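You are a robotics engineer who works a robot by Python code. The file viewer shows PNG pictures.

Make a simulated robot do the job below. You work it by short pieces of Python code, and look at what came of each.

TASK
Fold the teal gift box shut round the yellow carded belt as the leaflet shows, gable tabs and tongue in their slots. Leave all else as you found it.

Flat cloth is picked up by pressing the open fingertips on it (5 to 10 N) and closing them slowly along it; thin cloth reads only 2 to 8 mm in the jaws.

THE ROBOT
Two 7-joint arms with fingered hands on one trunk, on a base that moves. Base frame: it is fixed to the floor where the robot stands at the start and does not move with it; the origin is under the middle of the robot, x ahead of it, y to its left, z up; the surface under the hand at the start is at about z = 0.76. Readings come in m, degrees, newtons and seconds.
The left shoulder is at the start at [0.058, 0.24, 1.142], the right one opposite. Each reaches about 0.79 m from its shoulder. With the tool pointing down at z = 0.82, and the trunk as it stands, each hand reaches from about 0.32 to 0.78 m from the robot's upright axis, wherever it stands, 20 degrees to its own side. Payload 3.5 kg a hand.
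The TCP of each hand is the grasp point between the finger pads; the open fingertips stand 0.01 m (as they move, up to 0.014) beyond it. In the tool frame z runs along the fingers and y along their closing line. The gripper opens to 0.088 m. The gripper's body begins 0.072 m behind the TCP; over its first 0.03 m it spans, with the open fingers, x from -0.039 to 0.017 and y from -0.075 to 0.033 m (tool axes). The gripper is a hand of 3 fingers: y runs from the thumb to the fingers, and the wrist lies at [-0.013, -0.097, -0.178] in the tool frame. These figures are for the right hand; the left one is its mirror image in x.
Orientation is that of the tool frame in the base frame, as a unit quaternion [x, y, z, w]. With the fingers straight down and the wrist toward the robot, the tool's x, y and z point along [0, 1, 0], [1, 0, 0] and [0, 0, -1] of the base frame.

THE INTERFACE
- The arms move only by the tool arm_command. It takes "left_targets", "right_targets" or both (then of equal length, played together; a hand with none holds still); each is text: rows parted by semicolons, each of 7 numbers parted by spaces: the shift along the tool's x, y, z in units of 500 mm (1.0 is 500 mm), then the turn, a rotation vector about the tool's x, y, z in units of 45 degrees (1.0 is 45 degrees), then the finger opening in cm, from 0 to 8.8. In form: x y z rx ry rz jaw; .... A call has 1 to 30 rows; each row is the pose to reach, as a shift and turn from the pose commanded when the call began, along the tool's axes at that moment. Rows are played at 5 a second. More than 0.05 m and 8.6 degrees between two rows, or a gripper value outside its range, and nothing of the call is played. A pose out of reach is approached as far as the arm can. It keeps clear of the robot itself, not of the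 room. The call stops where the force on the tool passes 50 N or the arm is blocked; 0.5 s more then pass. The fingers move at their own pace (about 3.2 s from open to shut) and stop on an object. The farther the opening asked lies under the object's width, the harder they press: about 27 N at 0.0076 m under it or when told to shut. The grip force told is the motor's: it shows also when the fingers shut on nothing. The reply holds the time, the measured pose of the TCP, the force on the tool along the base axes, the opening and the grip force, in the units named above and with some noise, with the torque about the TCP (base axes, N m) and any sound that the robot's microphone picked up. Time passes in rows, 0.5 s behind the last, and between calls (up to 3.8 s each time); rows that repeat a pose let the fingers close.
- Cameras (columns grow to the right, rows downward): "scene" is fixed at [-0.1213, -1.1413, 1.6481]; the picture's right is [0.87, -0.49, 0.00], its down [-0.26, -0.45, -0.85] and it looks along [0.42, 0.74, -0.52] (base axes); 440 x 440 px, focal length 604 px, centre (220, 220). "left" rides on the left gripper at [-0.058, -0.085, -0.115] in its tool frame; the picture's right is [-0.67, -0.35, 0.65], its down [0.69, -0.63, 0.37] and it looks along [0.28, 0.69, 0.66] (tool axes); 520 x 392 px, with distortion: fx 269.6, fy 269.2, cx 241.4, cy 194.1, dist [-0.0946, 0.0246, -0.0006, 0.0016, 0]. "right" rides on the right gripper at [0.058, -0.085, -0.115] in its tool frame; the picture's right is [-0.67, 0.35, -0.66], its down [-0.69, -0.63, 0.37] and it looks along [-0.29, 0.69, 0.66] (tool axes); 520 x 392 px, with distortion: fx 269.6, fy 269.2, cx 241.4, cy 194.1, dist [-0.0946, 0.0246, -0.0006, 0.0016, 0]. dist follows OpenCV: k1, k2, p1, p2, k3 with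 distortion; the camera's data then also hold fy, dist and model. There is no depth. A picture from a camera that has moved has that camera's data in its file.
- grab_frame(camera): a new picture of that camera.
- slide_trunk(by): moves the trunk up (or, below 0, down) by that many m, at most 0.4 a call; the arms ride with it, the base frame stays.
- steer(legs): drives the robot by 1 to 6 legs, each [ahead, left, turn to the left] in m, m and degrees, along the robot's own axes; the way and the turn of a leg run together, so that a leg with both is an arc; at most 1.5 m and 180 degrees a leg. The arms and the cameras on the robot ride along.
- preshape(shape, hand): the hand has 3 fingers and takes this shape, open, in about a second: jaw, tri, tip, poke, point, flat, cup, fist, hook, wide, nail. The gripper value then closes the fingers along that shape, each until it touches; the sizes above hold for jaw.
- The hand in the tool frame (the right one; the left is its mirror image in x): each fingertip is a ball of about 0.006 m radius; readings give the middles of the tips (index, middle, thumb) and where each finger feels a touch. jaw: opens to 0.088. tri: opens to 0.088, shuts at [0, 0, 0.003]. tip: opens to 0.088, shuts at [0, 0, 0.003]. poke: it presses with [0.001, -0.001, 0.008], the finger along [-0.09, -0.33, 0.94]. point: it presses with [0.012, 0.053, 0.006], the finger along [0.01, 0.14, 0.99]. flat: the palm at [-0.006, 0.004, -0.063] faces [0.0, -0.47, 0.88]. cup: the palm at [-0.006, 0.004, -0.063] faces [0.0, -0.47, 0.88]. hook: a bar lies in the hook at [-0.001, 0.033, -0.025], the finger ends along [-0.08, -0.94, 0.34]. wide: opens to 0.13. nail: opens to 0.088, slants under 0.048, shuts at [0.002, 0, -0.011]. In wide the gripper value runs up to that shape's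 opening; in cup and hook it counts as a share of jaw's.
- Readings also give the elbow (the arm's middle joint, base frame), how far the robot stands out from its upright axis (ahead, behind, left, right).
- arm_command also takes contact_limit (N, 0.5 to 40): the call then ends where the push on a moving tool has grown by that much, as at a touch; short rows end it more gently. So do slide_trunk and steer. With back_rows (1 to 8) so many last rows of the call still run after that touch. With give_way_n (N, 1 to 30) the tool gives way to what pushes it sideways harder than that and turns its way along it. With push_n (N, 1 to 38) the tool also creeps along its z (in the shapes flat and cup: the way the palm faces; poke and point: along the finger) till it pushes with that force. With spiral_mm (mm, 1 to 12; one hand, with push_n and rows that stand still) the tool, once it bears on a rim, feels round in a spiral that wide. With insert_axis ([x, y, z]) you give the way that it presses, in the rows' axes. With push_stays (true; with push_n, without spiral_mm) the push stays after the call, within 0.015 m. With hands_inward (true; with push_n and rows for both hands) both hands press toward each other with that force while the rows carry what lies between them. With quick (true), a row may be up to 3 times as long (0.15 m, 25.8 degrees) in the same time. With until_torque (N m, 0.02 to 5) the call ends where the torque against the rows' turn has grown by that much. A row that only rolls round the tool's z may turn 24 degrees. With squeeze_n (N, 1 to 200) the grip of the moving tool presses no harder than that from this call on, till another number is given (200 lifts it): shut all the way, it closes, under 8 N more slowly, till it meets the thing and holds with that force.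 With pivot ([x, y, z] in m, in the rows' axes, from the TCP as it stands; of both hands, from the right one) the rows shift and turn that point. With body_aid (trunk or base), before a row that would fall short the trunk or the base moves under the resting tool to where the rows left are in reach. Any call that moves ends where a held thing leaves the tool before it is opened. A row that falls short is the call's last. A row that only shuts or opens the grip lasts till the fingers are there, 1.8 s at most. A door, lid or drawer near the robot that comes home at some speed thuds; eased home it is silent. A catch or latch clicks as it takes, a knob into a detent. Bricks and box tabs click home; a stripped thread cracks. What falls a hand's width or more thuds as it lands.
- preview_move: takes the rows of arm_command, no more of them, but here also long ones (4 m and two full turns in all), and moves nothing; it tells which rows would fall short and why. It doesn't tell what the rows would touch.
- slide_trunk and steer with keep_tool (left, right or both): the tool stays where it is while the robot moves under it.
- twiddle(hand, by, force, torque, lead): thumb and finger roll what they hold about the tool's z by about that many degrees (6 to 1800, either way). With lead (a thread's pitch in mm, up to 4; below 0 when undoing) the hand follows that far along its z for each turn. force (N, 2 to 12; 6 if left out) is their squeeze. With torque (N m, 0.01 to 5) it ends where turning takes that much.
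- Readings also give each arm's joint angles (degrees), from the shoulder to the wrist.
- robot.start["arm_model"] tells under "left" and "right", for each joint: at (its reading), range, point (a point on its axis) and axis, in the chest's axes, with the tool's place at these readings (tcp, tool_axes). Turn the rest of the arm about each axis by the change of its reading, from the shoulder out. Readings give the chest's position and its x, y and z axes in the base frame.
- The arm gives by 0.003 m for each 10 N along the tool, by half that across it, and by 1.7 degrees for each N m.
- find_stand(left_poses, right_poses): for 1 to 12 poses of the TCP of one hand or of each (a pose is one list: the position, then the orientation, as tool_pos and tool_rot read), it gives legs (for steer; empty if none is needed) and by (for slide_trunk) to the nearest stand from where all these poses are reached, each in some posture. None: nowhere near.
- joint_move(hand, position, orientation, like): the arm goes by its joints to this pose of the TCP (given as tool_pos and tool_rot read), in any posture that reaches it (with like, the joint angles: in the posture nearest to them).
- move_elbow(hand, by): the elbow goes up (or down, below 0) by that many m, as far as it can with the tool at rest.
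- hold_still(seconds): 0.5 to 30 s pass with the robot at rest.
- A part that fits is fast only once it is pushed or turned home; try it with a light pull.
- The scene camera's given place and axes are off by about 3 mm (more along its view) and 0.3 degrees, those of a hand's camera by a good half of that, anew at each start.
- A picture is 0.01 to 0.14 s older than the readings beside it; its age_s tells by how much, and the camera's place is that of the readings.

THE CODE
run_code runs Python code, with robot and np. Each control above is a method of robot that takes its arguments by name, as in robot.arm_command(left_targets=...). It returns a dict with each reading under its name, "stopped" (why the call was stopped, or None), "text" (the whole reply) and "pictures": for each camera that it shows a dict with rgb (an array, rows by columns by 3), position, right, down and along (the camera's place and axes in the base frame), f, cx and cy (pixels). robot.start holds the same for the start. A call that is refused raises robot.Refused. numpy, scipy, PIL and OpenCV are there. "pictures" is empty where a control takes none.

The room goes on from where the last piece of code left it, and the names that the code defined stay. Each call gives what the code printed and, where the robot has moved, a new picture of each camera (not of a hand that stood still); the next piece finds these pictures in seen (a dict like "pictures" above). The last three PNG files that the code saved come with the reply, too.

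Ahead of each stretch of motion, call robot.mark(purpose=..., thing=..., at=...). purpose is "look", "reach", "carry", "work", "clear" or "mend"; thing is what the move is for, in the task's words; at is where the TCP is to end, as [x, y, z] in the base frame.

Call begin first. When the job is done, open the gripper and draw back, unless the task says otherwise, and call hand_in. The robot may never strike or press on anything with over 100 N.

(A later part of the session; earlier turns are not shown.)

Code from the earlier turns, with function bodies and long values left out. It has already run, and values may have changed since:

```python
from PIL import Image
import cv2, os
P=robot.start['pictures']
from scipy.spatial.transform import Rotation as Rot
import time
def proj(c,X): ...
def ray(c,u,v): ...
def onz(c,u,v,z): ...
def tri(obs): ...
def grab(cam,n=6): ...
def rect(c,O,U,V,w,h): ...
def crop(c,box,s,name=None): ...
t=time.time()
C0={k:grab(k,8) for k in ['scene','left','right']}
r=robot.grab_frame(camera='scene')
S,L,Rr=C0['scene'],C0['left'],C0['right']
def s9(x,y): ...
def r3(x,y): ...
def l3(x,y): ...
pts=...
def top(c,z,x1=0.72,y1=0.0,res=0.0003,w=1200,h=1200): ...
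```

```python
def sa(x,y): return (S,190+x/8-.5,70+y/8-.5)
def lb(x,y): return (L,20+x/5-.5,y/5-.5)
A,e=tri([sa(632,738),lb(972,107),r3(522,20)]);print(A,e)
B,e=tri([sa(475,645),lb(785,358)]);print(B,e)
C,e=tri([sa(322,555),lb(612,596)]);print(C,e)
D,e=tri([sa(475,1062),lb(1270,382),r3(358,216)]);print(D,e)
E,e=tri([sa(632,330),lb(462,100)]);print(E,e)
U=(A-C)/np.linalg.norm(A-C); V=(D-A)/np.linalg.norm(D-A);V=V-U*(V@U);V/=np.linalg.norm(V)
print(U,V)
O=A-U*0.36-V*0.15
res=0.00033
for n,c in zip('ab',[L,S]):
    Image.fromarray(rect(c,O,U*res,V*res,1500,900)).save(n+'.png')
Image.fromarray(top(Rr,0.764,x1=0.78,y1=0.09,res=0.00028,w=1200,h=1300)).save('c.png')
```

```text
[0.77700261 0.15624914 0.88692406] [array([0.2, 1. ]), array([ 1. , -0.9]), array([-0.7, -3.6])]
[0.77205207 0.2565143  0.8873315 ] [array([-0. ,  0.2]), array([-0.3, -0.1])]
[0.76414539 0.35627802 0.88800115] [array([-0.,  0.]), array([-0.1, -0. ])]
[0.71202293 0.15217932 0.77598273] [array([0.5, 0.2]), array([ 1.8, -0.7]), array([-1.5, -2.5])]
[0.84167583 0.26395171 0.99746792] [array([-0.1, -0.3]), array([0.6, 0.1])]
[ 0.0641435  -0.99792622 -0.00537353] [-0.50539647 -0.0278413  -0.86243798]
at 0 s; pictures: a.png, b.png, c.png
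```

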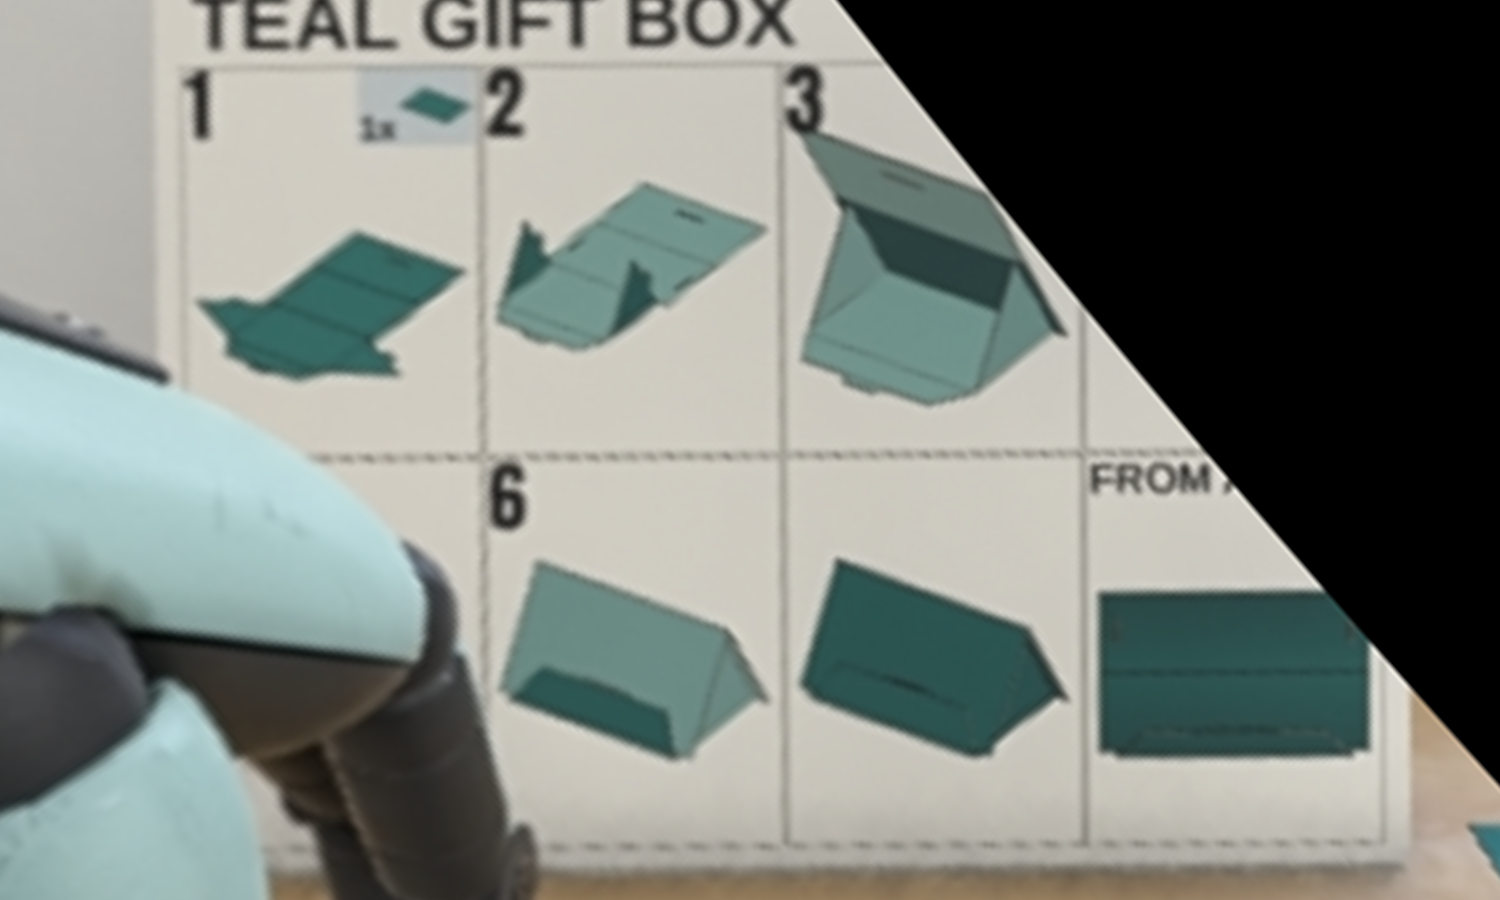

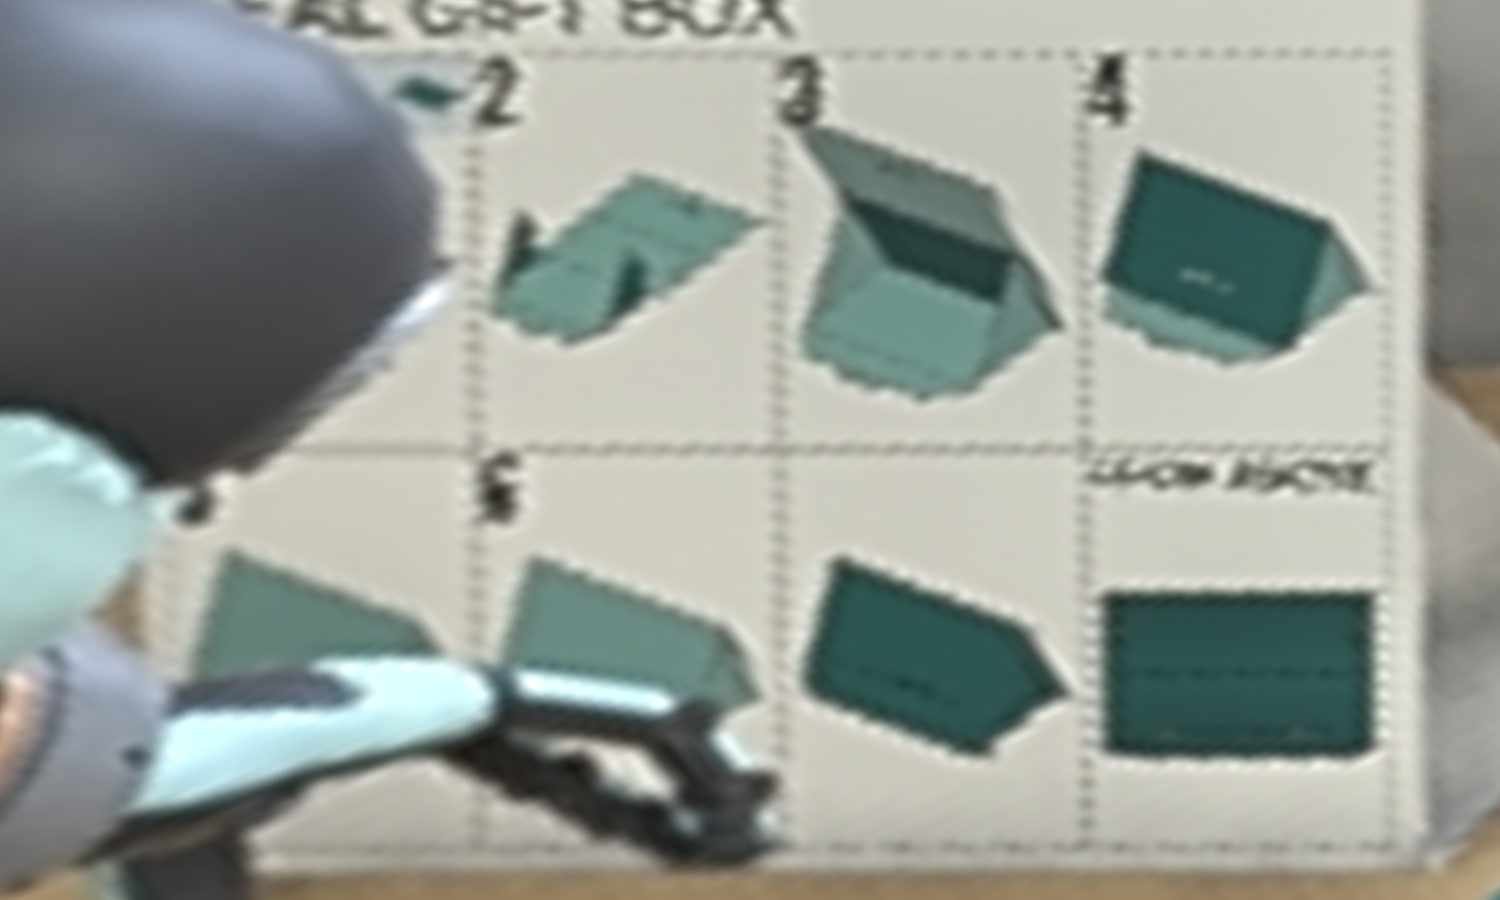

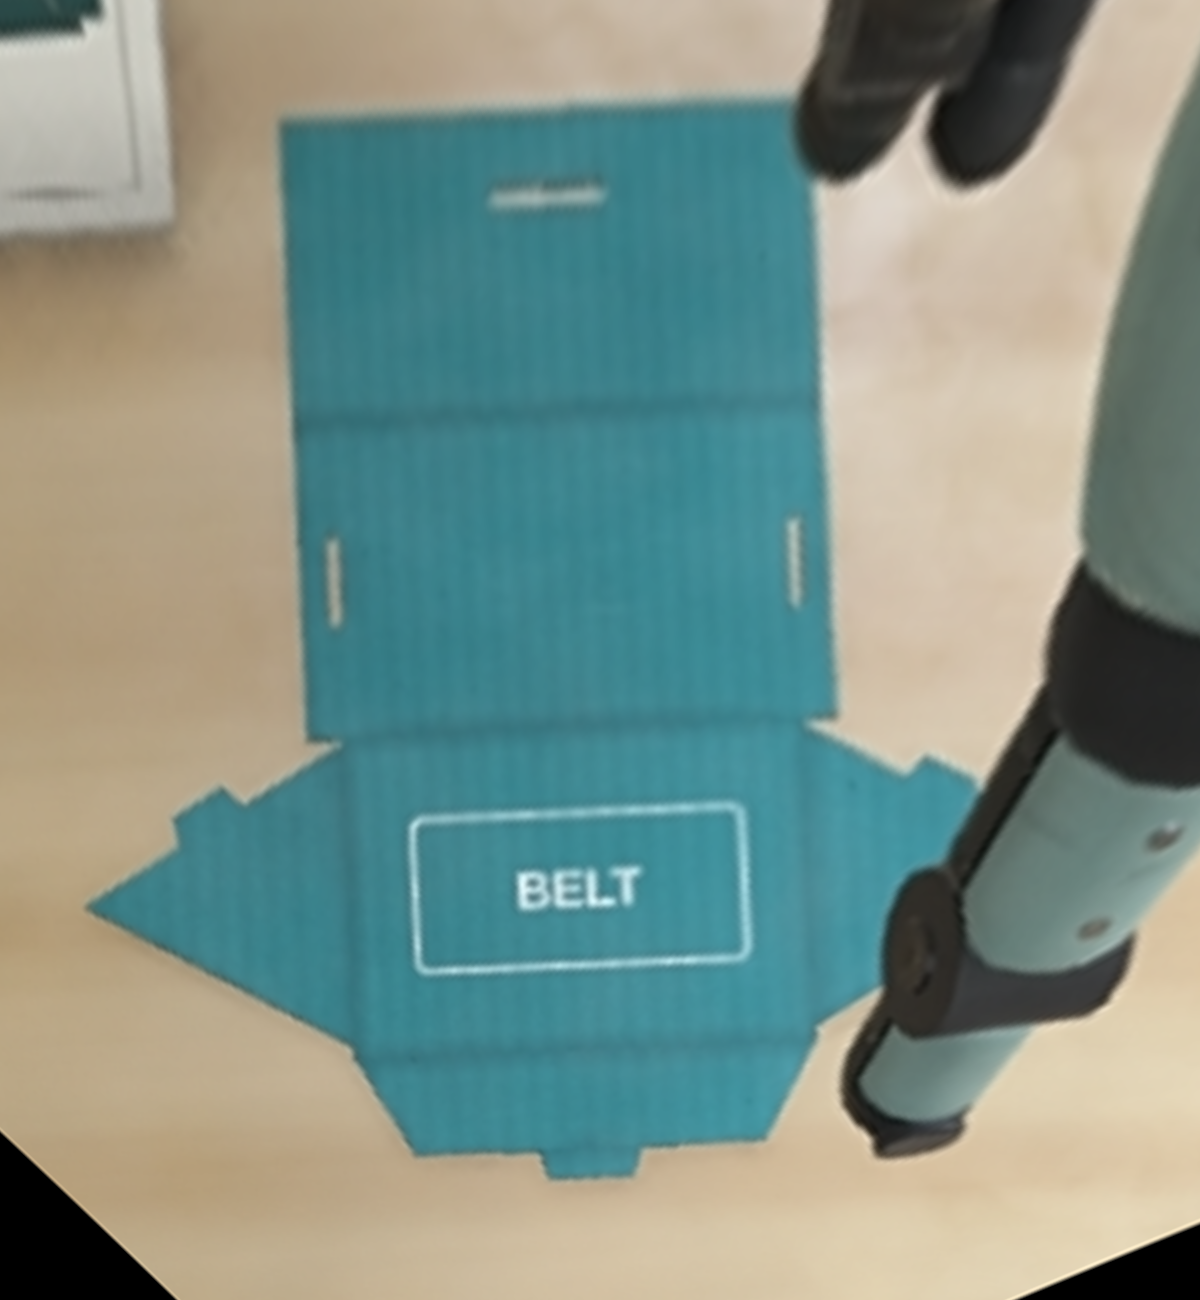

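```python
crop(L,(205,155,285,230),14,'a.png')
crop(S,(165,175,205,210),24,'b.png')
crop(Rr,(160,140,330,360),6,'c.png')
```

```text
at 0 s; pictures: a.png, b.png, c.png
```

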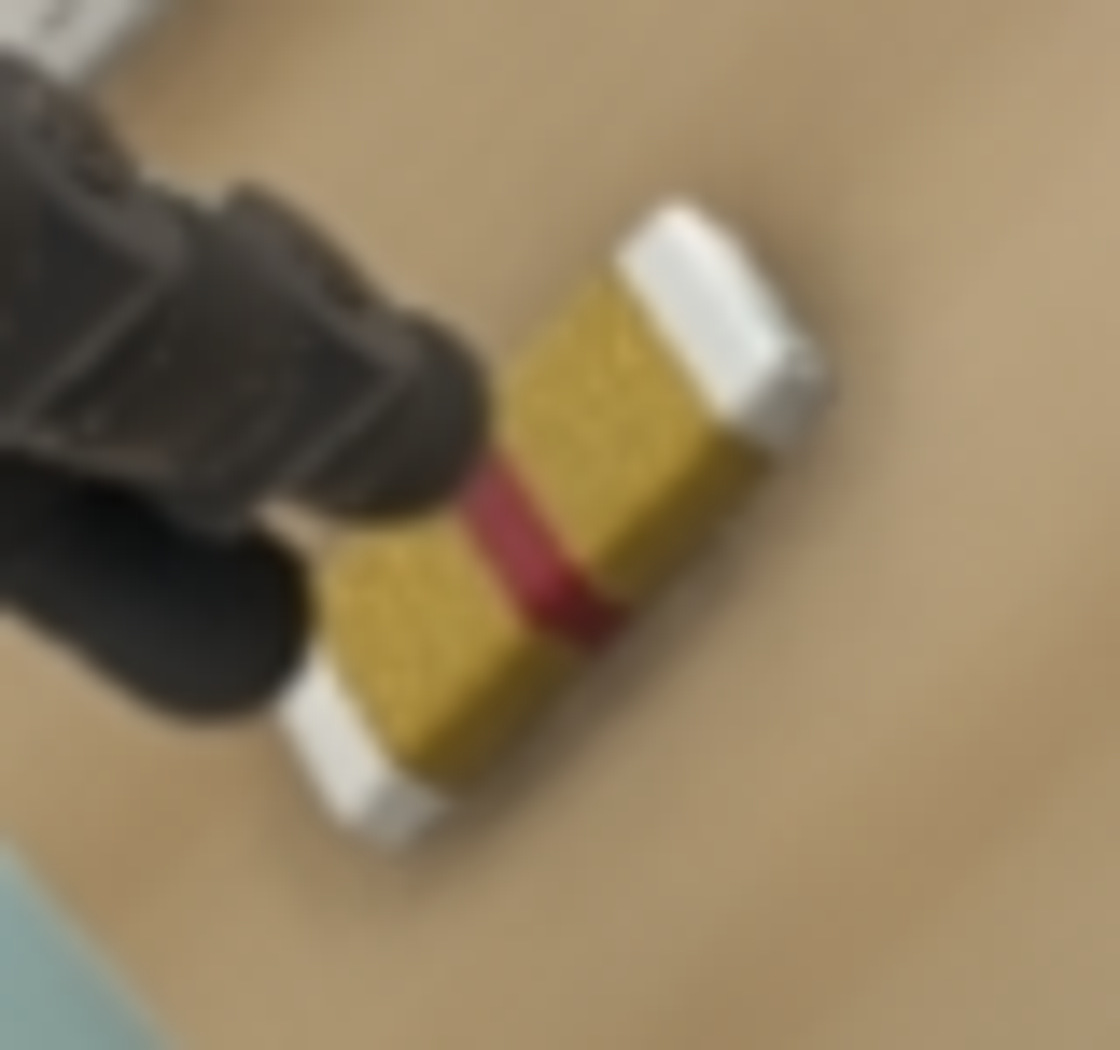

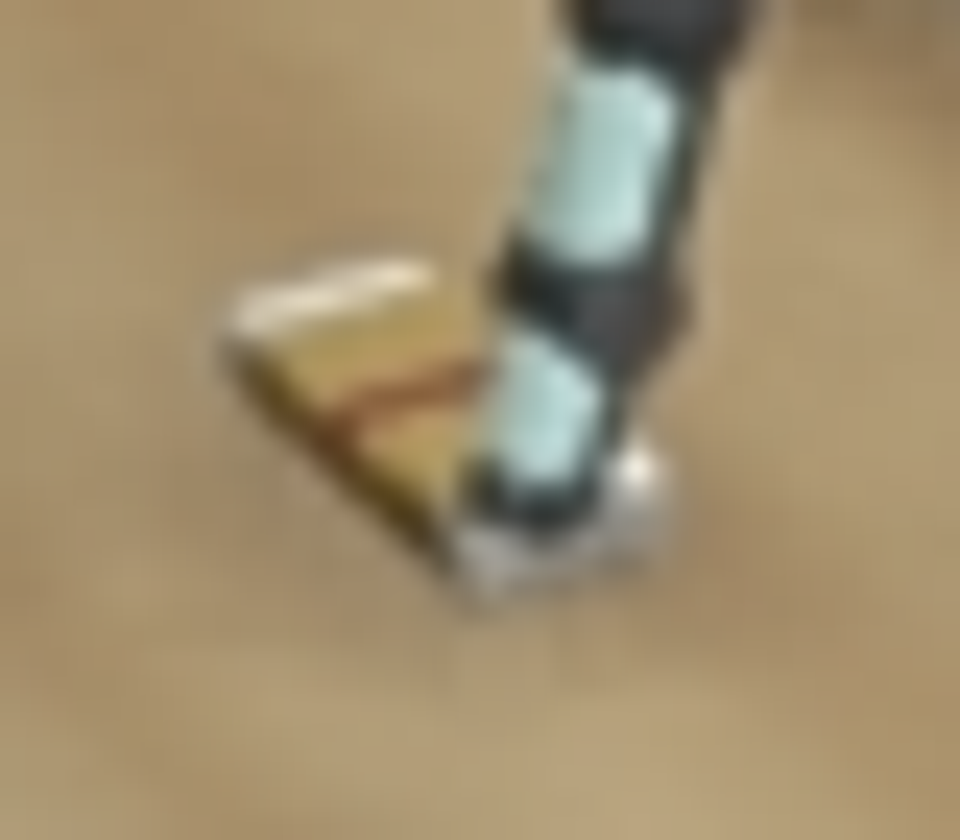

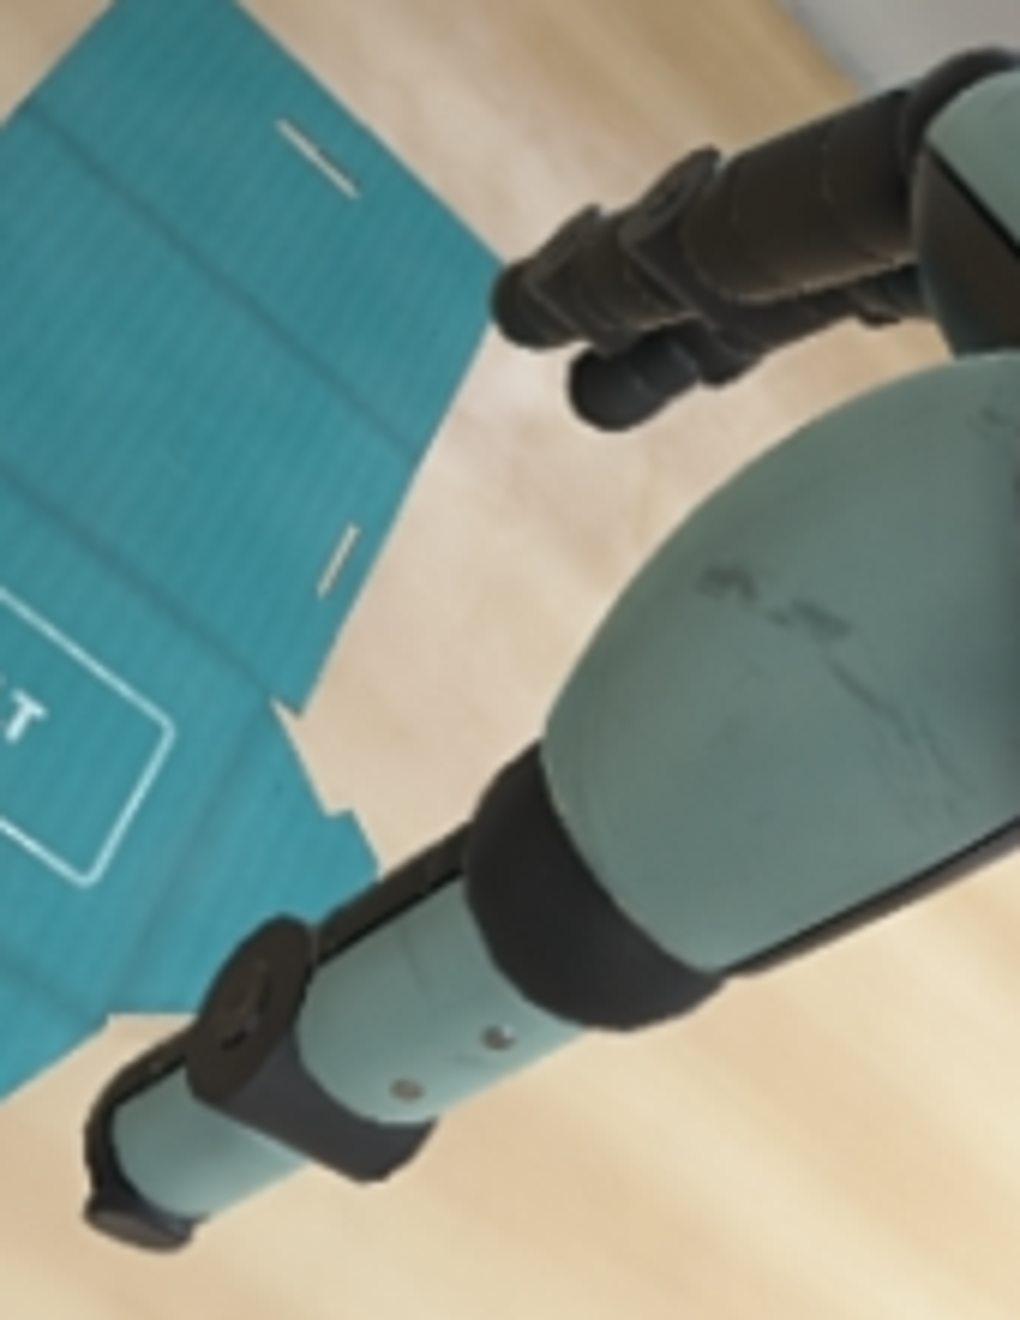

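```python
def lq(x,y): return (L,205+x/14-.5,155+y/14-.5)
for z in [0.763]:
    print('bottom near',[onz(*lq(*p),z).round(4) for p in [(400,850),(610,645),(828,400)]])
for z in [0.775,0.777]:
    print(z,[onz(*lq(*p),z).round(4) for p in [(345,825),(555,600),(795,340),(680,195),(275,705)]])
ST=dict(robot.start)
AM=robot.start['arm_model']
def chest():
    return np.array(ST['chest position']),np.array(ST['chest axes']).T
def fk(h,q,full=False,ch=None):
    m=AM[h];R=np.eye(3);t=np.zeros(3);P=[];Ax=[]
    for i in range(7):
        a=np.array(m['axis'][i]);a/=np.linalg.norm(a);p=np.array(m['point'][i])
        P.append(R@p+t);Ax.append(R@a)
        Ri=Rot.from_rotvec(a*np.radians(q[i]-m['at'][i])).as_matrix()
        t=R@(p-Ri@p)+t;R=R@Ri
    cp,cR=ch or chest()
    pos=cR@(R@np.array(m['tcp'])+t)+cp; Rt=cR@R@np.array(m['tool_axes']).T
    if full: return pos,Rt,np.array(P)@cR.T+cp,np.array(Ax)@cR.T
    return pos,Rt
for h in ['left','right']:
    p,R,Pj,_=fk(h,ST[h+'_joint angles'],True);print(p.round(4),R.round(3),Pj.round(3))
```

```text
bottom near [array([0.5652, 0.343 , 0.763 ]), array([0.5648, 0.3106, 0.763 ]), array([0.5675, 0.2766, 0.763 ])]
0.775 [array([0.5617, 0.3411, 0.775 ]), array([0.563 , 0.3084, 0.775 ]), array([0.5647, 0.2725, 0.775 ]), array([0.5918, 0.274 , 0.775 ]), array([0.582 , 0.3426, 0.775 ])]
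0.777 [array([0.5597, 0.34  , 0.777 ]), array([0.561 , 0.3075, 0.777 ]), array([0.5627, 0.272 , 0.777 ]), array([0.5896, 0.2734, 0.777 ]), array([0.5798, 0.3415, 0.777 ])]
[0.3878 0.2576 0.9203] [[ 0.     1.     0.001]
 [ 1.    -0.    -0.001]
 [-0.001  0.001 -1.   ]] [[0.053 0.174 1.142]
 [0.058 0.241 1.142]
 [0.072 0.28  1.062]
 [0.133 0.369 0.879]
 [0.201 0.342 0.941]
 [0.291 0.27  1.098]
 [0.324 0.27  1.054]]
[ 0.4615 -0.0536  0.9849] [[ 0.001  1.     0.   ]
 [ 1.    -0.001 -0.   ]
 [-0.     0.    -1.   ]] [[ 0.053 -0.172  1.142]
 [ 0.074 -0.23   1.169]
 [ 0.147 -0.263  1.211]
 [ 0.332 -0.316  1.302]
 [ 0.361 -0.233  1.262]
 [ 0.364 -0.066  1.163]
 [ 0.398 -0.066  1.119]]
at 0 s; pictures: none, as the robot has not moved
```

```python
from scipy.spatial.transform import Slerp
from scipy.interpolate import PchipInterpolator
R0=np.array([[0,1,0],[1,0,0],[0,0,-1.]])
def Rx(a): return Rot.from_euler('x',a,degrees=True).as_matrix()
def Ry(a): return Rot.from_euler('y',a,degrees=True).as_matrix()
def Rz(a): return Rot.from_euler('z',a,degrees=True).as_matrix()
def ori(yaw=0,pitch=0,lean=0): return Rz(yaw)@R0@Ry(-lean)@Rx(-pitch)
def meas(h): return np.array(ST[h+'_tool_pos']),Rot.from_quat(ST[h+'_tool_rot']).as_matrix()
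CMD={h:[*meas(h),8.8] for h in ['left','right']}
def sync(h): CMD[h][0],CMD[h][1]=meas(h)
LOG=[]
def upd(r,show=True):
    for k in list(ST):
        if 'touch' in k and k not in r: ST.pop(k)
    ST.update({k:v for k,v in r.items() if k!='pictures'}); LOG.append(r)
    if show: print(r['text'])
    return r
def tips(h):
    p,R=meas(h); return np.array(ST[h+'_fingertips'])@R.T+p
def rows(h,poses):
    p0,Q0,_=CMD[h];out=[]
    for p,Q,j in poses:
        d=Q0.T@(np.asarray(p)-p0)/0.5; w=np.degrees(Rot.from_matrix(Q0.T@Q).as_rotvec())/45
        out.append(' '.join(f'{x:.5f}' for x in [*d,*w])+f' {j:.2f}')
    return '; '.join(out)
def cost(h,wps,v,w):
    W=[tuple(CMD[h])]+list(wps);c=[0]
    for a,b in zip(W[:-1],W[1:]):
        c.append(c[-1]+max(np.linalg.norm(np.asarray(b[0])-a[0])/v,np.degrees(Rot.from_matrix(a[1].T@b[1]).magnitude())/w,0.05))
    return W,np.array(c)
def ease(n):
    sp=np.minimum(1,np.minimum(np.arange(n)+1,n-np.arange(n))/2.5); return np.cumsum(sp)/sp.sum()
def interp(h,wps,n,v,w):
    W,c=cost(h,wps,v,w);s=np.minimum(ease(n)*c[-1],c[-1])
    P=PchipInterpolator(c,np.array([x[0] for x in W]))(s)
    Q=Slerp(c,Rot.from_matrix(np.array([x[1] for x in W])))(s).as_matrix()
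    J=[W[max(1,np.searchsorted(c,x-1e-9))][2] for x in s]
    return list(zip(P,Q,J))
def plan(left=None,right=None,v=0.035,w=7,n=None):
    H={h:x for h,x in [('left',left),('right',right)] if x}
    n=n or int(np.ceil(max(cost(h,x,v,w)[1][-1] for h,x in H.items())+1.6))
    return {h:interp(h,x,n,v,w) for h,x in H.items()}
def preview(PL):
    r=robot.preview_move(**{h+'_targets':rows(h,x) for h,x in PL.items()});print(r['text']);return r
def play(PL,show=True,**kw):
    r=robot.arm_command(**{h+'_targets':rows(h,x) for h,x in PL.items()},**kw);upd(r,show)
    for h,x in PL.items():
        CMD[h]=[np.array(x[-1][0]),x[-1][1],x[-1][2]]
        if r['stopped'] or 'push_n' in kw or 'give_way_n' in kw: sync(h)
    return r
def mark(purpose,thing,at): robot.mark(purpose=purpose,thing=thing,at=[float(x) for x in at])
ZT=0.762
BO=np.array([0.5305,-0.0705,ZT]);BY=2.5
def Bw(X,Y,Z): return BO+Rz(BY)@np.array([X,Y,Z])/1000
def wB(p): return ((np.asarray(p)-BO)@Rz(BY))*1000
PL=plan(left=[([0.555,0.303,0.85],ori(2.5),5.2),([0.578,0.309,0.805],ori(2.5),5.2)],
        right=[(Bw(0,-135,50),ori(92.5,15),3.6)])
print(len(PL['left']));preview(PL)
```

```text
15
every row is in reach
left fingertips at the last pose, as now bent (base frame): [[0.627, 0.305, 0.804], [0.627, 0.319, 0.803], [0.527, 0.306, 0.805]]
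right fingertips at the last pose, as now bent (base frame): [[0.529, -0.159, 0.824], [0.543, -0.157, 0.823], [0.538, -0.254, 0.799]]
at 0 s; pictures: scene
```

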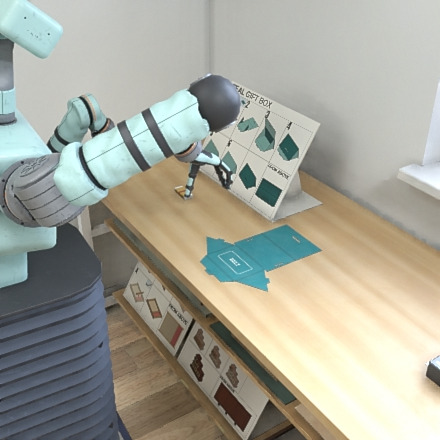

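```python
mark('reach','yellow carded belt',[0.578,0.309,0.805])
upd(robot.preshape(shape='nail',hand='right'),False)
print(ST['right_fingertips'])
r=play(PL)
```

```text
[[0.0011, 0.0491, 0.0021], [-0.0066, -0.0035, -0.0349], [-0.0002, -0.0501, 0.0005]]
clock: 5.1
left_tool_pos: [0.5761, 0.3074, 0.8066]
left_tool_rot: [0.69, 0.723, 0.0, 0.002]
left_wrist_force: [0.1, 0.4, 0.8]
left_moment: [-0.01, 0.03, 0.01]
left_gripper_width: 0.0535
left_gripper_force: 0.0
left_shape: jaw
left_fingertips: [[-0.0055, 0.0311, 0.0051], [0.0094, 0.0323, 0.0029], [0.0004, -0.0323, 0.0029]]
left_joint angles: [30.2, 28.5, -3.1, 92.1, 47.4, -89.2, 41.5]
left_elbow: [0.2053, 0.3671, 0.9061]
right_tool_pos: [0.5355, -0.2074, 0.8138]
right_tool_rot: [-0.022, 0.991, 0.132, -0.003]
right_wrist_force: [-0.3, 0.1, 0.0]
right_moment: [-0.01, 0.03, 0.03]
right_gripper_width: 0.0368
right_gripper_force: 0.1
right_shape: nail
right_fingertips: [[0.0006, 0.0236, -0.011], [-0.0063, -0.0033, -0.0389], [0.0009, -0.0243, -0.0127]]
right_joint angles: [94.4, 48.7, -134.7, 64.6, -139.5, -66.8, -110.6]
right_elbow: [0.3457, -0.3664, 1.1633]
left joints allow a turn about the tool's z of: [110.0, -130.0]
right joints allow a turn about the tool's z of: [60.0, -110.0]
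trunk travel left (down, up): [-0.223, 0.231]
robot x, y, heading: [0.0017, 0.0011, -0.2]
stands out: [0.635, 0.23, 0.434, 0.44]
chest position: [0.017, -0.0007, 1.1463]
chest axes: [[0.9895, 0.0, -0.1447], [0.0, 1.0, 0.0], [0.1447, 0.0, 0.9895]]
at 5 s; pictures: scene, right, left
```

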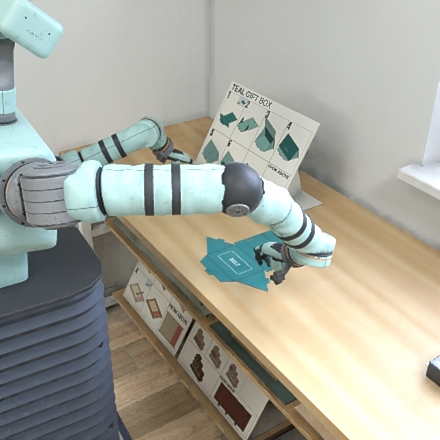

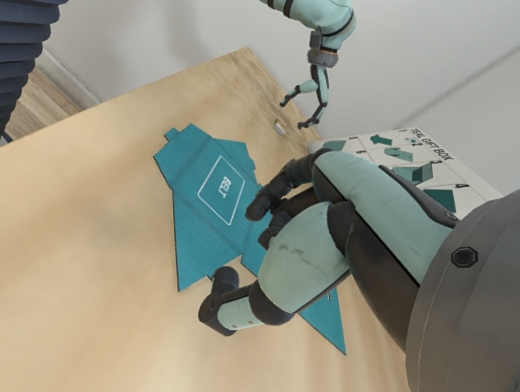

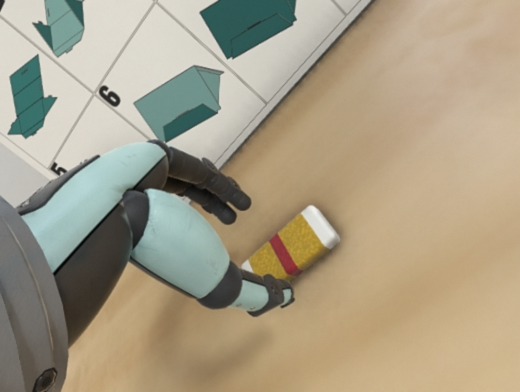

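```python
C1={k:grab(k,6) for k in ['scene','left','right']}
print(C1['left']['position'],seen['left']['position'],C1['right']['position'],seen['right']['position'])
crop(C1['right'],(140,110,360,370),5,'a.png')
crop(C1['left'],(220,180,360,330),8,'b.png')
crop(C1['right'],(160,250,280,350),11,'c.png')
```

```text
[0.4928 0.2464 0.9199] [0.4928 0.2464 0.9199] [ 0.4816 -0.3213  0.9021] [ 0.4816 -0.3213  0.9021]
at 5 s; pictures: a.png, b.png, c.png
```

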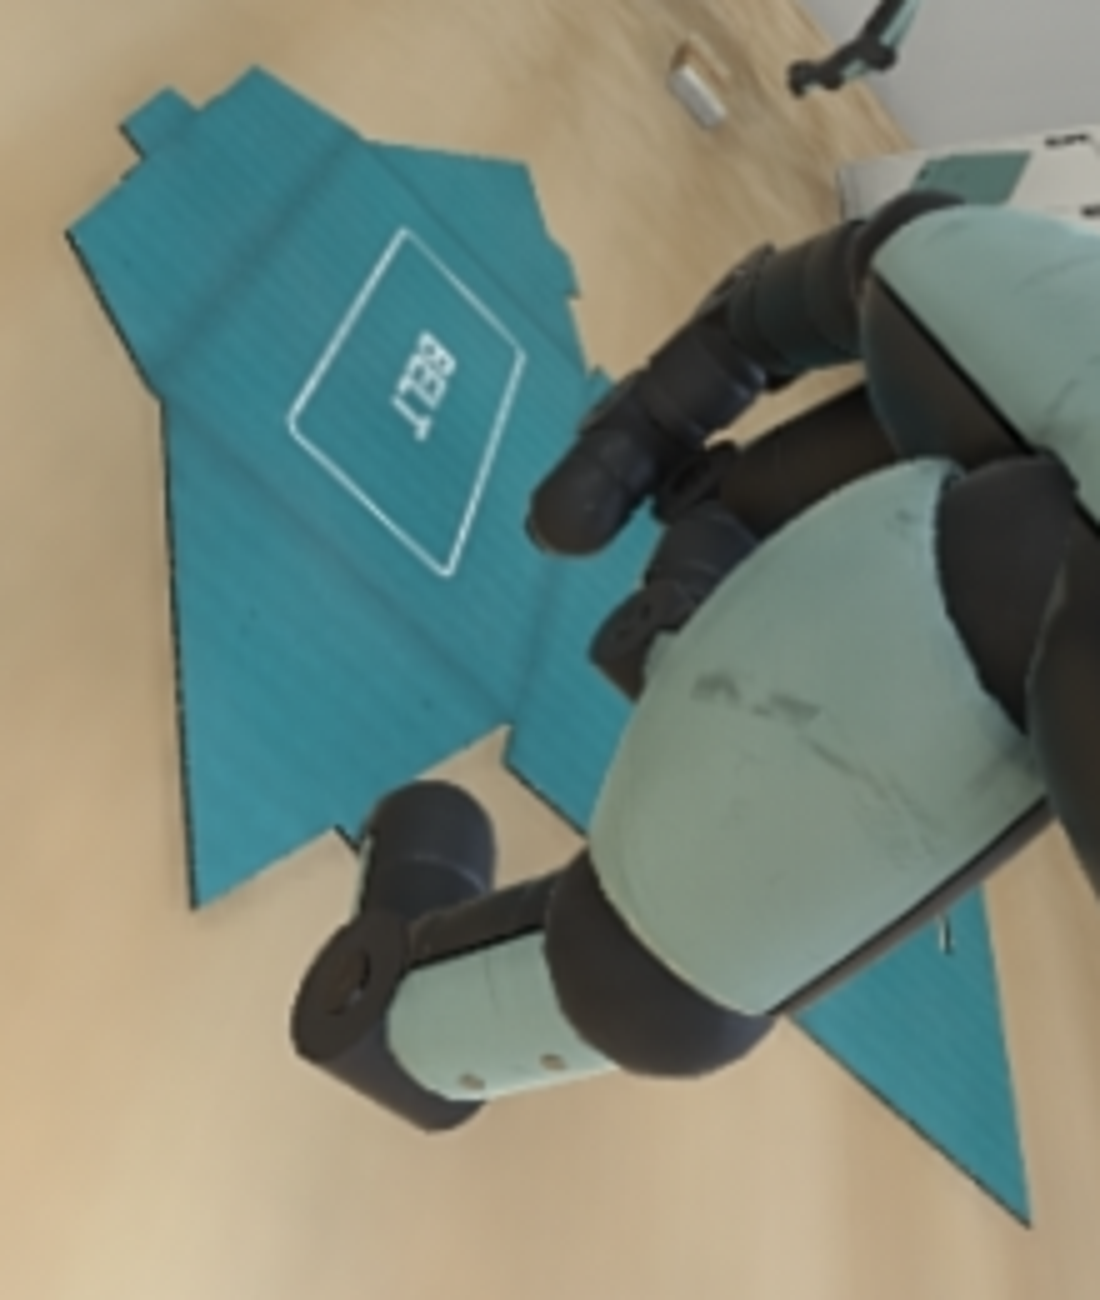

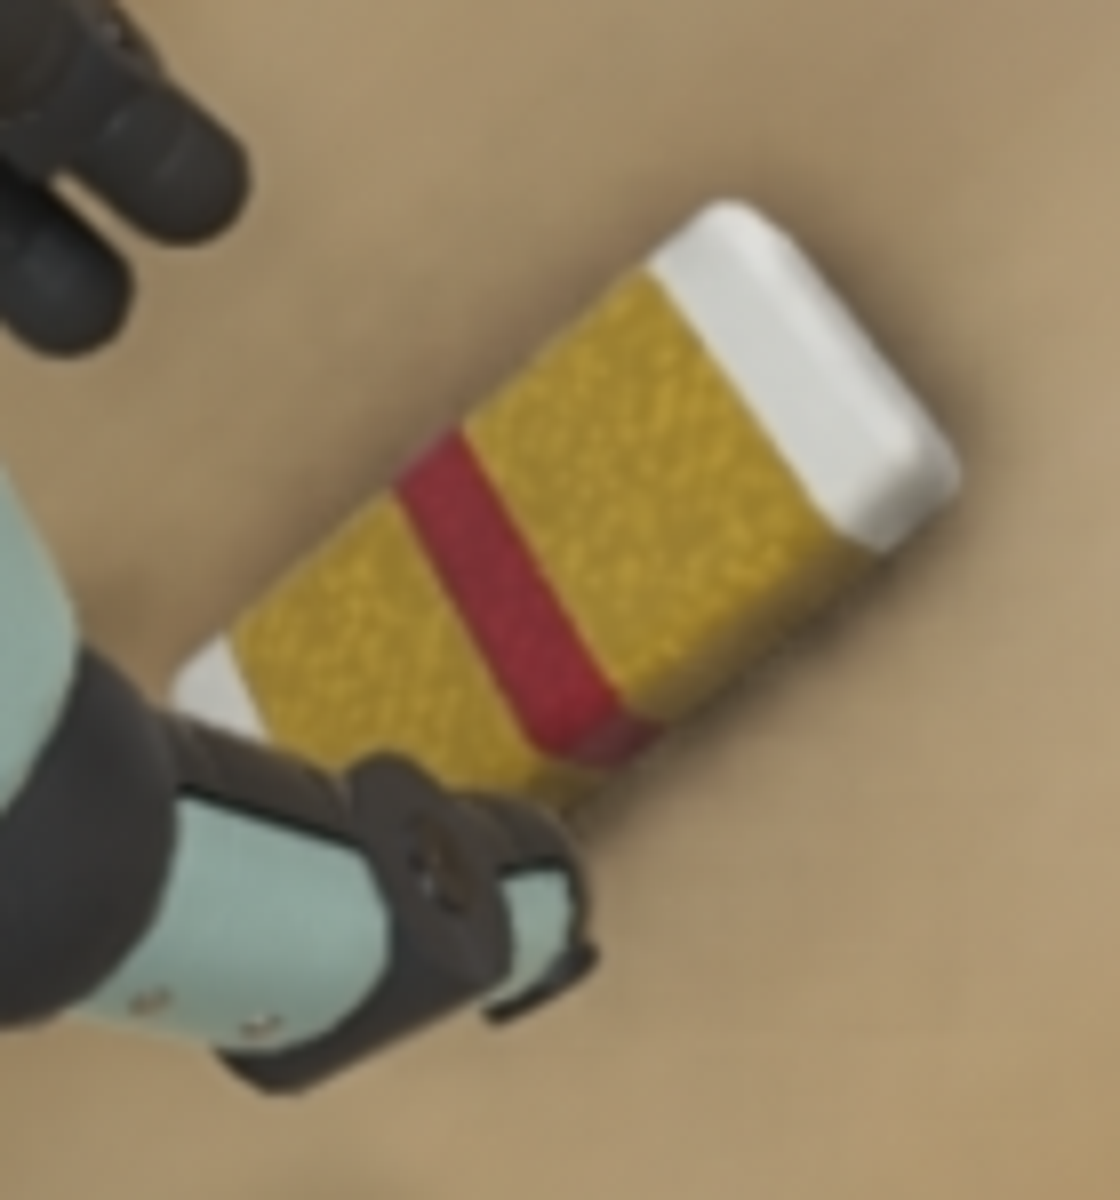

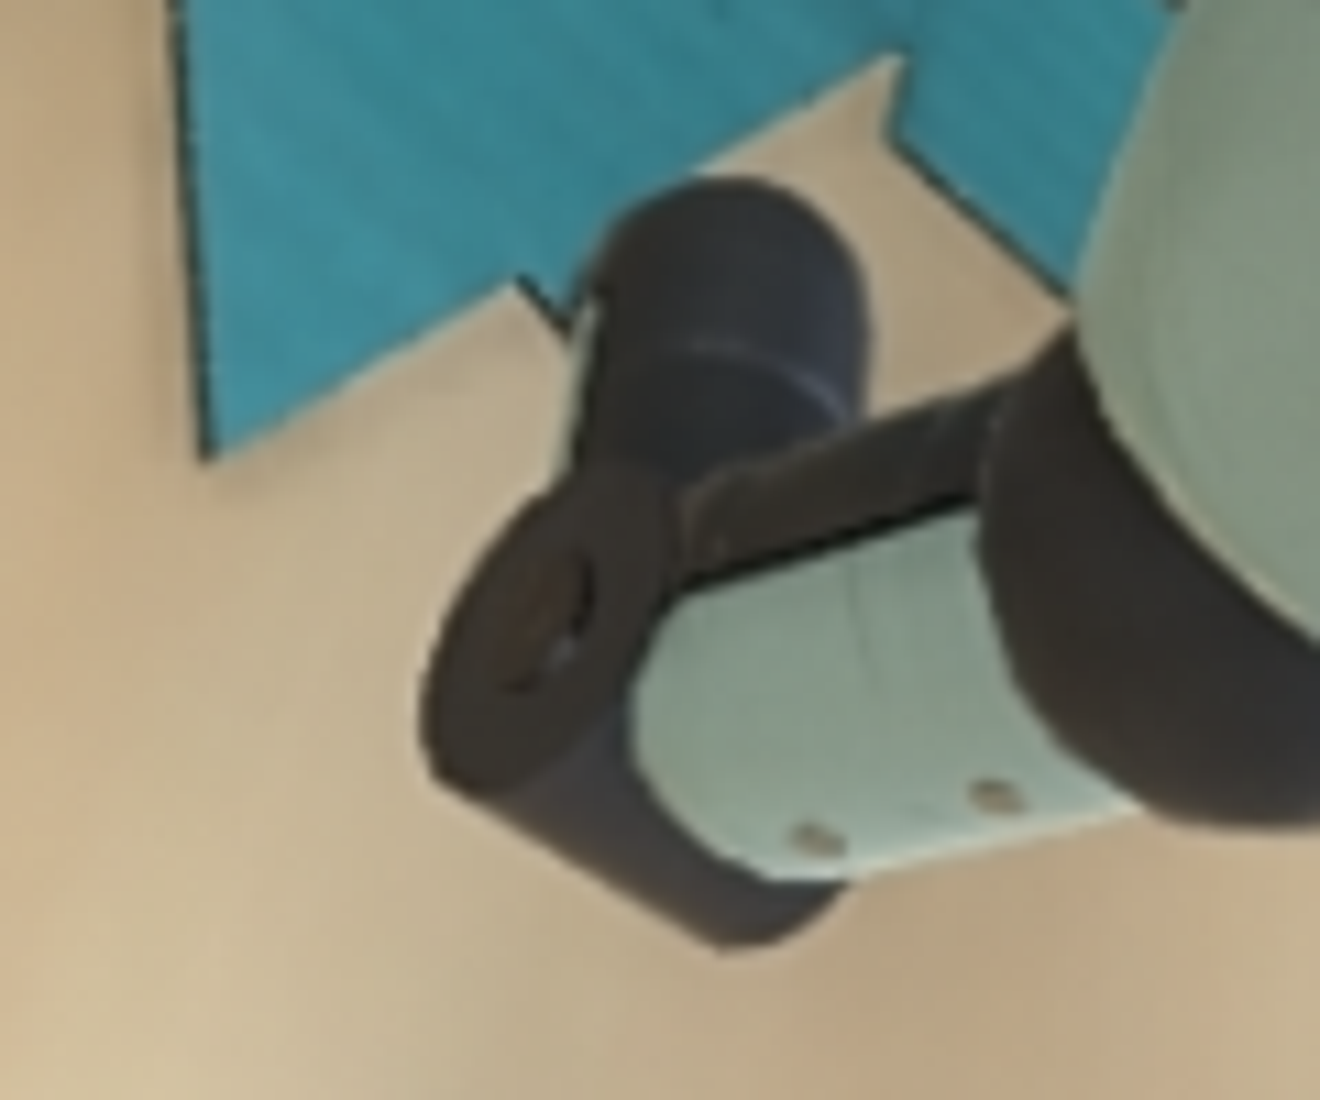

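```python
R1=C1['right'];L1=C1['left']
def ra(x,y): return (R1,140+x/5-.5,110+y/5-.5)
pts={'Lapex':[s9(147,235),r3(196,548),l3(1202,243),ra(527,162)],
'farL':[s9(868,127),r3(567,389),l3(976,36)],
'farR':[s9(1192,365),ra(1032,1224)],
'backL':[s9(395,297),r3(391,584),l3(1235,86),ra(594,365)],
'flapL':[s9(89,465),r3(260,839),ra(254,64)],
'flapR':[s9(275,648),r3(470,977),ra(68,230)],
'tongL':[s9(132,545),r3(330,914),ra(169,87)],
'tongR':[s9(172,585),r3(383,950),ra(121,125)],
'backR':[s9(697,556),r3(630,779),ra(506,760)],
'Rapex':[s9(701,739),ra(197,909)],
'oFL':[s9(251,413),r3(353,737),ra(404,230)],
'oFR':[s9(432,580),r3(526,863),ra(288,424)],
'oBL':[s9(374,367),r3(410,661),ra(524,355)],
'oBR':[s9(567,528),r3(568,786),ra(449,578)],
}
for k,o in pts.items():
    X,e=tri(o);print(k,X.round(4),e)
    oo=[q for q in o if q[0] is Rr or q[0] is R1]
    if len(oo)==2: print('     R only',tri(oo)[0].round(4),tri(oo)[1])
def lc(x,y): return (L1,220+x/8-.5,180+y/8-.5)
for o in [[lq(612,255),lc(646,266)],[lq(785,460),lc(880,555)],[lq(630,610),lc(668,728)],[lq(722,418),lc(828,528)]]:
    print(tri(o))
print([onz(*lc(*p),0.773).round(4) for p in [(646,266),(460,420),(388,482),(222,635)]])
print([onz(*lc(*p),0.763).round(4) for p in [(880,555),(668,728),(605,772)]])
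```

```text
Lapex [0.528  0.071  0.7613] [array([1.5, 1. ]), array([-1.9, -2.4]), array([ 1.7, -0.1]), array([ 0.2, -2.1])]
     R only [0.5291 0.0678 0.7597] [array([ 0.6, -0.6]), array([-0.6, -0.3])]
farL [0.7483 0.0154 0.7644] [array([0.3, 0.3]), array([-1.1, -2. ]), array([ 1.7, -1.3])]
farR [ 0.7531 -0.1401  0.7648] [array([0.3, 0.5]), array([ 0.7, -1.3])]
backL [0.5754 0.0066 0.761 ] [array([1.2, 0.9]), array([-1.3, -2. ]), array([ 2.2, -0.3]), array([ 0.7, -1.9])]
     R only [0.5758 0.0036 0.7594] [array([ 0.2, -0.2]), array([-0.3, -0.1])]
flapL [ 0.4572 -0.0242  0.7611] [array([1.4, 0.7]), array([-1.7, -0.8]), array([-0.2, -2.7])]
     R only [ 0.4588 -0.0262  0.7596] [array([ 0.5, -0.7]), array([-0.6, -0.4])]
flapR [ 0.4615 -0.1234  0.7611] [array([1.6, 0.4]), array([-1.4, -0.5]), array([-0.9, -3.9])]
     R only [ 0.4633 -0.1256  0.7601] [array([ 0.4, -0.9]), array([-1.2, -0.7])]
tongL [ 0.4507 -0.0621  0.7605] [array([1.5, 0.4]), array([-1.7, -0.6]), array([-0.9, -2.8])]
     R only [ 0.4524 -0.064   0.7597] [array([ 0.5, -0.9]), array([-0.9, -0.6])]
tongR [ 0.4511 -0.0863  0.7613] [array([1.9, 0.7]), array([-1.9, -0.9]), array([-0.8, -4.2])]
     R only [ 0.4532 -0.0889  0.7599] [array([ 0.6, -1.2]), array([-1.3, -0.8])]
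backR [ 0.5805 -0.1453  0.7625] [array([0.8, 0.5]), array([ 0.2, -0.3]), array([-0.6, -2.9])]
     R only [ 0.5819 -0.1463  0.7609] [array([ 0.4, -0.5]), array([-1. , -0.4])]
Rapex [ 0.5442 -0.2036  0.7528] [array([1. , 0.5]), array([-0.1, -4.1])]
oFL [ 0.509  -0.0261  0.7619] [array([1.5, 0.8]), array([-1.3, -0.8]), array([-0.2, -3.1])]
     R only [ 0.5109 -0.0281  0.7599] [array([ 0.5, -0.6]), array([-0.7, -0.3])]
oFR [ 0.5128 -0.1192  0.7625] [array([1.4, 0.4]), array([-0.8, -0.3]), array([-0.7, -3.4])]
     R only [ 0.5146 -0.121   0.7612] [array([ 0.4, -0.6]), array([-0.8, -0.4])]
oBL [ 0.5516 -0.0237  0.7619] [array([1.7, 0.9]), array([-0.9, -0.9]), array([-0.4, -3.4])]
     R only [ 0.554  -0.0255  0.7596] [array([ 0.6, -0.6]), array([-0.8, -0.4])]
oBR [ 0.5556 -0.1181  0.7631] [array([0.9, 0.7]), array([ 0.1, -0.7]), array([-0.4, -3.2])]
     R only [ 0.5569 -0.1194  0.7613] [array([ 0.6, -0.6]), array([-1.1, -0.5])]
(array([0.58952907, 0.28254896, 0.77805871]), [array([ 0.1, -0.1]), array([-0.2,  0.1])])
(array([0.56479534, 0.28326265, 0.76401175]), [array([ 0.1, -0.2]), array([-0.4,  0.3])])
(array([0.56293218, 0.3047988 , 0.76627047]), [array([ 0.3, -0.2]), array([-0.8,  0.4])])
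(array([0.56333945, 0.28256621, 0.77596589]), [array([ 0.2, -0.2]), array([-0.4,  0.3])])
[array([0.593 , 0.2837, 0.773 ]), array([0.5932, 0.3047, 0.773 ]), array([0.593 , 0.3133, 0.773 ]), array([0.5918, 0.3347, 0.773 ])]
[array([0.5653, 0.2832, 0.763 ]), array([0.5644, 0.3054, 0.763 ]), array([0.5645, 0.3121, 0.763 ])]
at 5 s; pictures: none, as the robot has not moved
```

```python
from scipy.optimize import least_squares
for cs in (C0,C1):
    for k,c in cs.items(): c['name']=k
print((proj(R1,tips('right'))+.5-[140,110])*5)
print((proj(L1,tips('left'))+.5-[220,180])*8)
CAL={k:np.zeros(6) for k in ['scene','left','right']}
def fix(c,cal=None):
    e=(cal or CAL)[c['name']];M=np.array([c['right'],c['down'],c['along']]).T
    d=dict(c);d['position']=c['position']+M@e[:3]/1000;M=M@Rot.from_rotvec(np.radians(e[3:])).as_matrix()
    d['right'],d['down'],d['along']=M.T;return d
other=[[lq(612,255),lc(646,266)],[lq(785,460),lc(880,555)],[lq(722,418),lc(828,528)],
 [sa(632,738),lb(972,107),r3(522,20)],[sa(475,645),lb(785,358)],[sa(322,555),lb(612,596)],[sa(475,1062),lb(1270,382),r3(358,216)]]
names=list(pts);OBS=[pts[k] for k in names]+other
X0=np.array([tri(o)[0] for o in OBS])
def resid(x):
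    cal={k:x[6*i:6*i+6] for i,k in enumerate(CAL)};zt=x[18];X=x[19:].reshape(-1,3);out=[]
    F={}
    for o,p in zip(OBS,X):
        for c,u,v in o:
            if id(c) not in F:F[id(c)]=fix(c,cal)
            out+=list((proj(F[id(c)],p)-[u,v])/0.45)
    out+=list(cal['scene']/[3,3,6,.3,.3,.3])+list(cal['left']/[1.7,1.7,2.5,.2,.2,.2])+list(cal['right']/[1.7,1.7,2.5,.2,.2,.2])
    out+=[(X[names.index(k),2]-zt)/0.0002 for k in ['oFL','oFR','oBL','oBR','backL','backR']]
    return np.array(out)
sol=least_squares(resid,np.r_[np.zeros(18),0.762,X0.ravel()],loss='soft_l1',x_scale='jac')
x=sol.x;print(x[:18].reshape(3,6).round(2),x[18],np.sqrt(np.mean(sol.fun**2)))
XB=dict(zip(names,x[19:].reshape(-1,3)))
for k,p in XB.items():print(k,p.round(4),wB(p).round(1))
print(x[19:].reshape(-1,3)[len(names):].round(4))
```

```text
[[586.30118009 504.61709105]
 [752.59475063 650.28777113]
 [438.33609622 837.70230955]]
[[199.74973042 180.5456725 ]
 [ 55.98226892 284.13944365]
 [482.77704212 902.66392908]]
[[ 0.88  0.59  2.32 -0.06  0.12 -0.09]
 [ 0.77  0.14 -1.03  0.05  0.17 -0.02]
 [-0.43 -0.97 -2.94  0.18  0.09  0.14]] 0.761131589432768 0.40701352002878505
Lapex [0.5282 0.0703 0.7615] [  3.8 140.7  -0.5]
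farL [0.7523 0.0144 0.762 ] [225.3  75.2  -0. ]
farR [ 0.7599 -0.137   0.7609] [226.3 -76.4  -1.1]
backL [0.5757 0.006  0.7611] [48.5 74.5 -0.9]
flapL [ 0.4576 -0.0241  0.7608] [-70.8  49.5  -1.2]
flapR [ 0.4621 -0.124   0.7604] [-70.7 -50.4  -1.6]
tongL [ 0.4512 -0.0621  0.7605] [-78.9  11.9  -1.5]
tongR [ 0.4519 -0.0869  0.7606] [-79.2 -13.   -1.4]
backR [ 0.5823 -0.1451  0.7611] [ 48.5 -76.8  -0.9]
Rapex [ 0.5431 -0.2086  0.7558] [   6.5 -138.5   -6.2]
oFL [ 0.5101 -0.0258  0.7611] [-18.4  45.5  -0.9]
oFR [ 0.514  -0.1191  0.7612] [-18.6 -47.9  -0.8]
oBL [ 0.5533 -0.0232  0.7611] [24.8 46.2 -0.9]
oBR [ 0.5572 -0.1175  0.7612] [ 24.6 -48.1  -0.8]
[[0.5892 0.2814 0.7768]
 [0.5641 0.2819 0.763 ]
 [0.5626 0.2813 0.775 ]
 [0.7807 0.1563 0.8855]
 [0.7767 0.2553 0.8844]
 [0.7697 0.3567 0.8847]
 [0.7162 0.1526 0.7737]]
at 5 s; pictures: none, as the robot has not moved
```

```python
for i,k in enumerate(CAL): CAL[k]=x[6*i:6*i+6].copy()
ZT=0.760;BO=np.array([0.5336,-0.0714,ZT]);BY=2.45
print(robot.grab_frame(camera='left').keys())
sync('left')
g=[0.5768,0.3075,0.7725]
mark('reach','yellow carded belt',g)
PL=plan(left=[(g,ori(1.5),4.6)],v=0.015)
PL['left']+=[(np.array(g),ori(1.5),2.0)]
r=play(PL,squeeze_n=8)
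```

```text
dict_keys(['stopped', 'text', 'taken', 'pictures'])
clock: 7.3
left_tool_pos: [0.5787, 0.3061, 0.7723]
left_tool_rot: [0.7, 0.715, -0.001, -0.001]
left_wrist_force: [0.0, 1.1, -0.6]
left_moment: [0.0, 0.02, 0.02]
left_gripper_width: 0.027
left_gripper_force: 7.8
left_shape: jaw
left_fingertips: [[-0.0053, 0.019, 0.0032], [0.0087, 0.02, 0.0035], [-0.0004, -0.0202, 0.0017]]
left_touch: [[-0.0046, 0.0153, 0.0032], [0.0087, 0.0153, 0.0031], [-0.0003, -0.0155, 0.0021]]
left_joint angles: [29.3, 27.8, -5.1, 87.4, 44.6, -81.6, 37.3]
left_elbow: [0.1967, 0.3631, 0.9047]
right_tool_pos: [0.5356, -0.2074, 0.8138]
right_tool_rot: [-0.022, 0.991, 0.132, -0.003]
right_wrist_force: [-0.1, -0.3, -0.1]
right_moment: [-0.02, 0.01, 0.01]
right_gripper_width: 0.0368
right_gripper_force: 0.0
right_shape: nail
right_fingertips: [[0.0006, 0.0236, -0.011], [-0.0063, -0.0033, -0.0389], [0.0009, -0.0243, -0.0127]]
right_joint angles: [94.4, 48.7, -134.7, 64.6, -139.5, -66.8, -110.6]
right_elbow: [0.3457, -0.3664, 1.1633]
left joints allow a turn about the tool's z of: [90.0, -120.0]
trunk travel left (down, up): [-0.223, 0.231]
robot x, y, heading: [0.0017, 0.0011, -0.2]
stands out: [0.63, 0.23, 0.43, 0.44]
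chest position: [0.0171, -0.0007, 1.1463]
chest axes: [[0.9895, 0.0, -0.1448], [0.0, 1.0, 0.0], [0.1448, 0.0, 0.9895]]
at 7 s; pictures: scene, left
```

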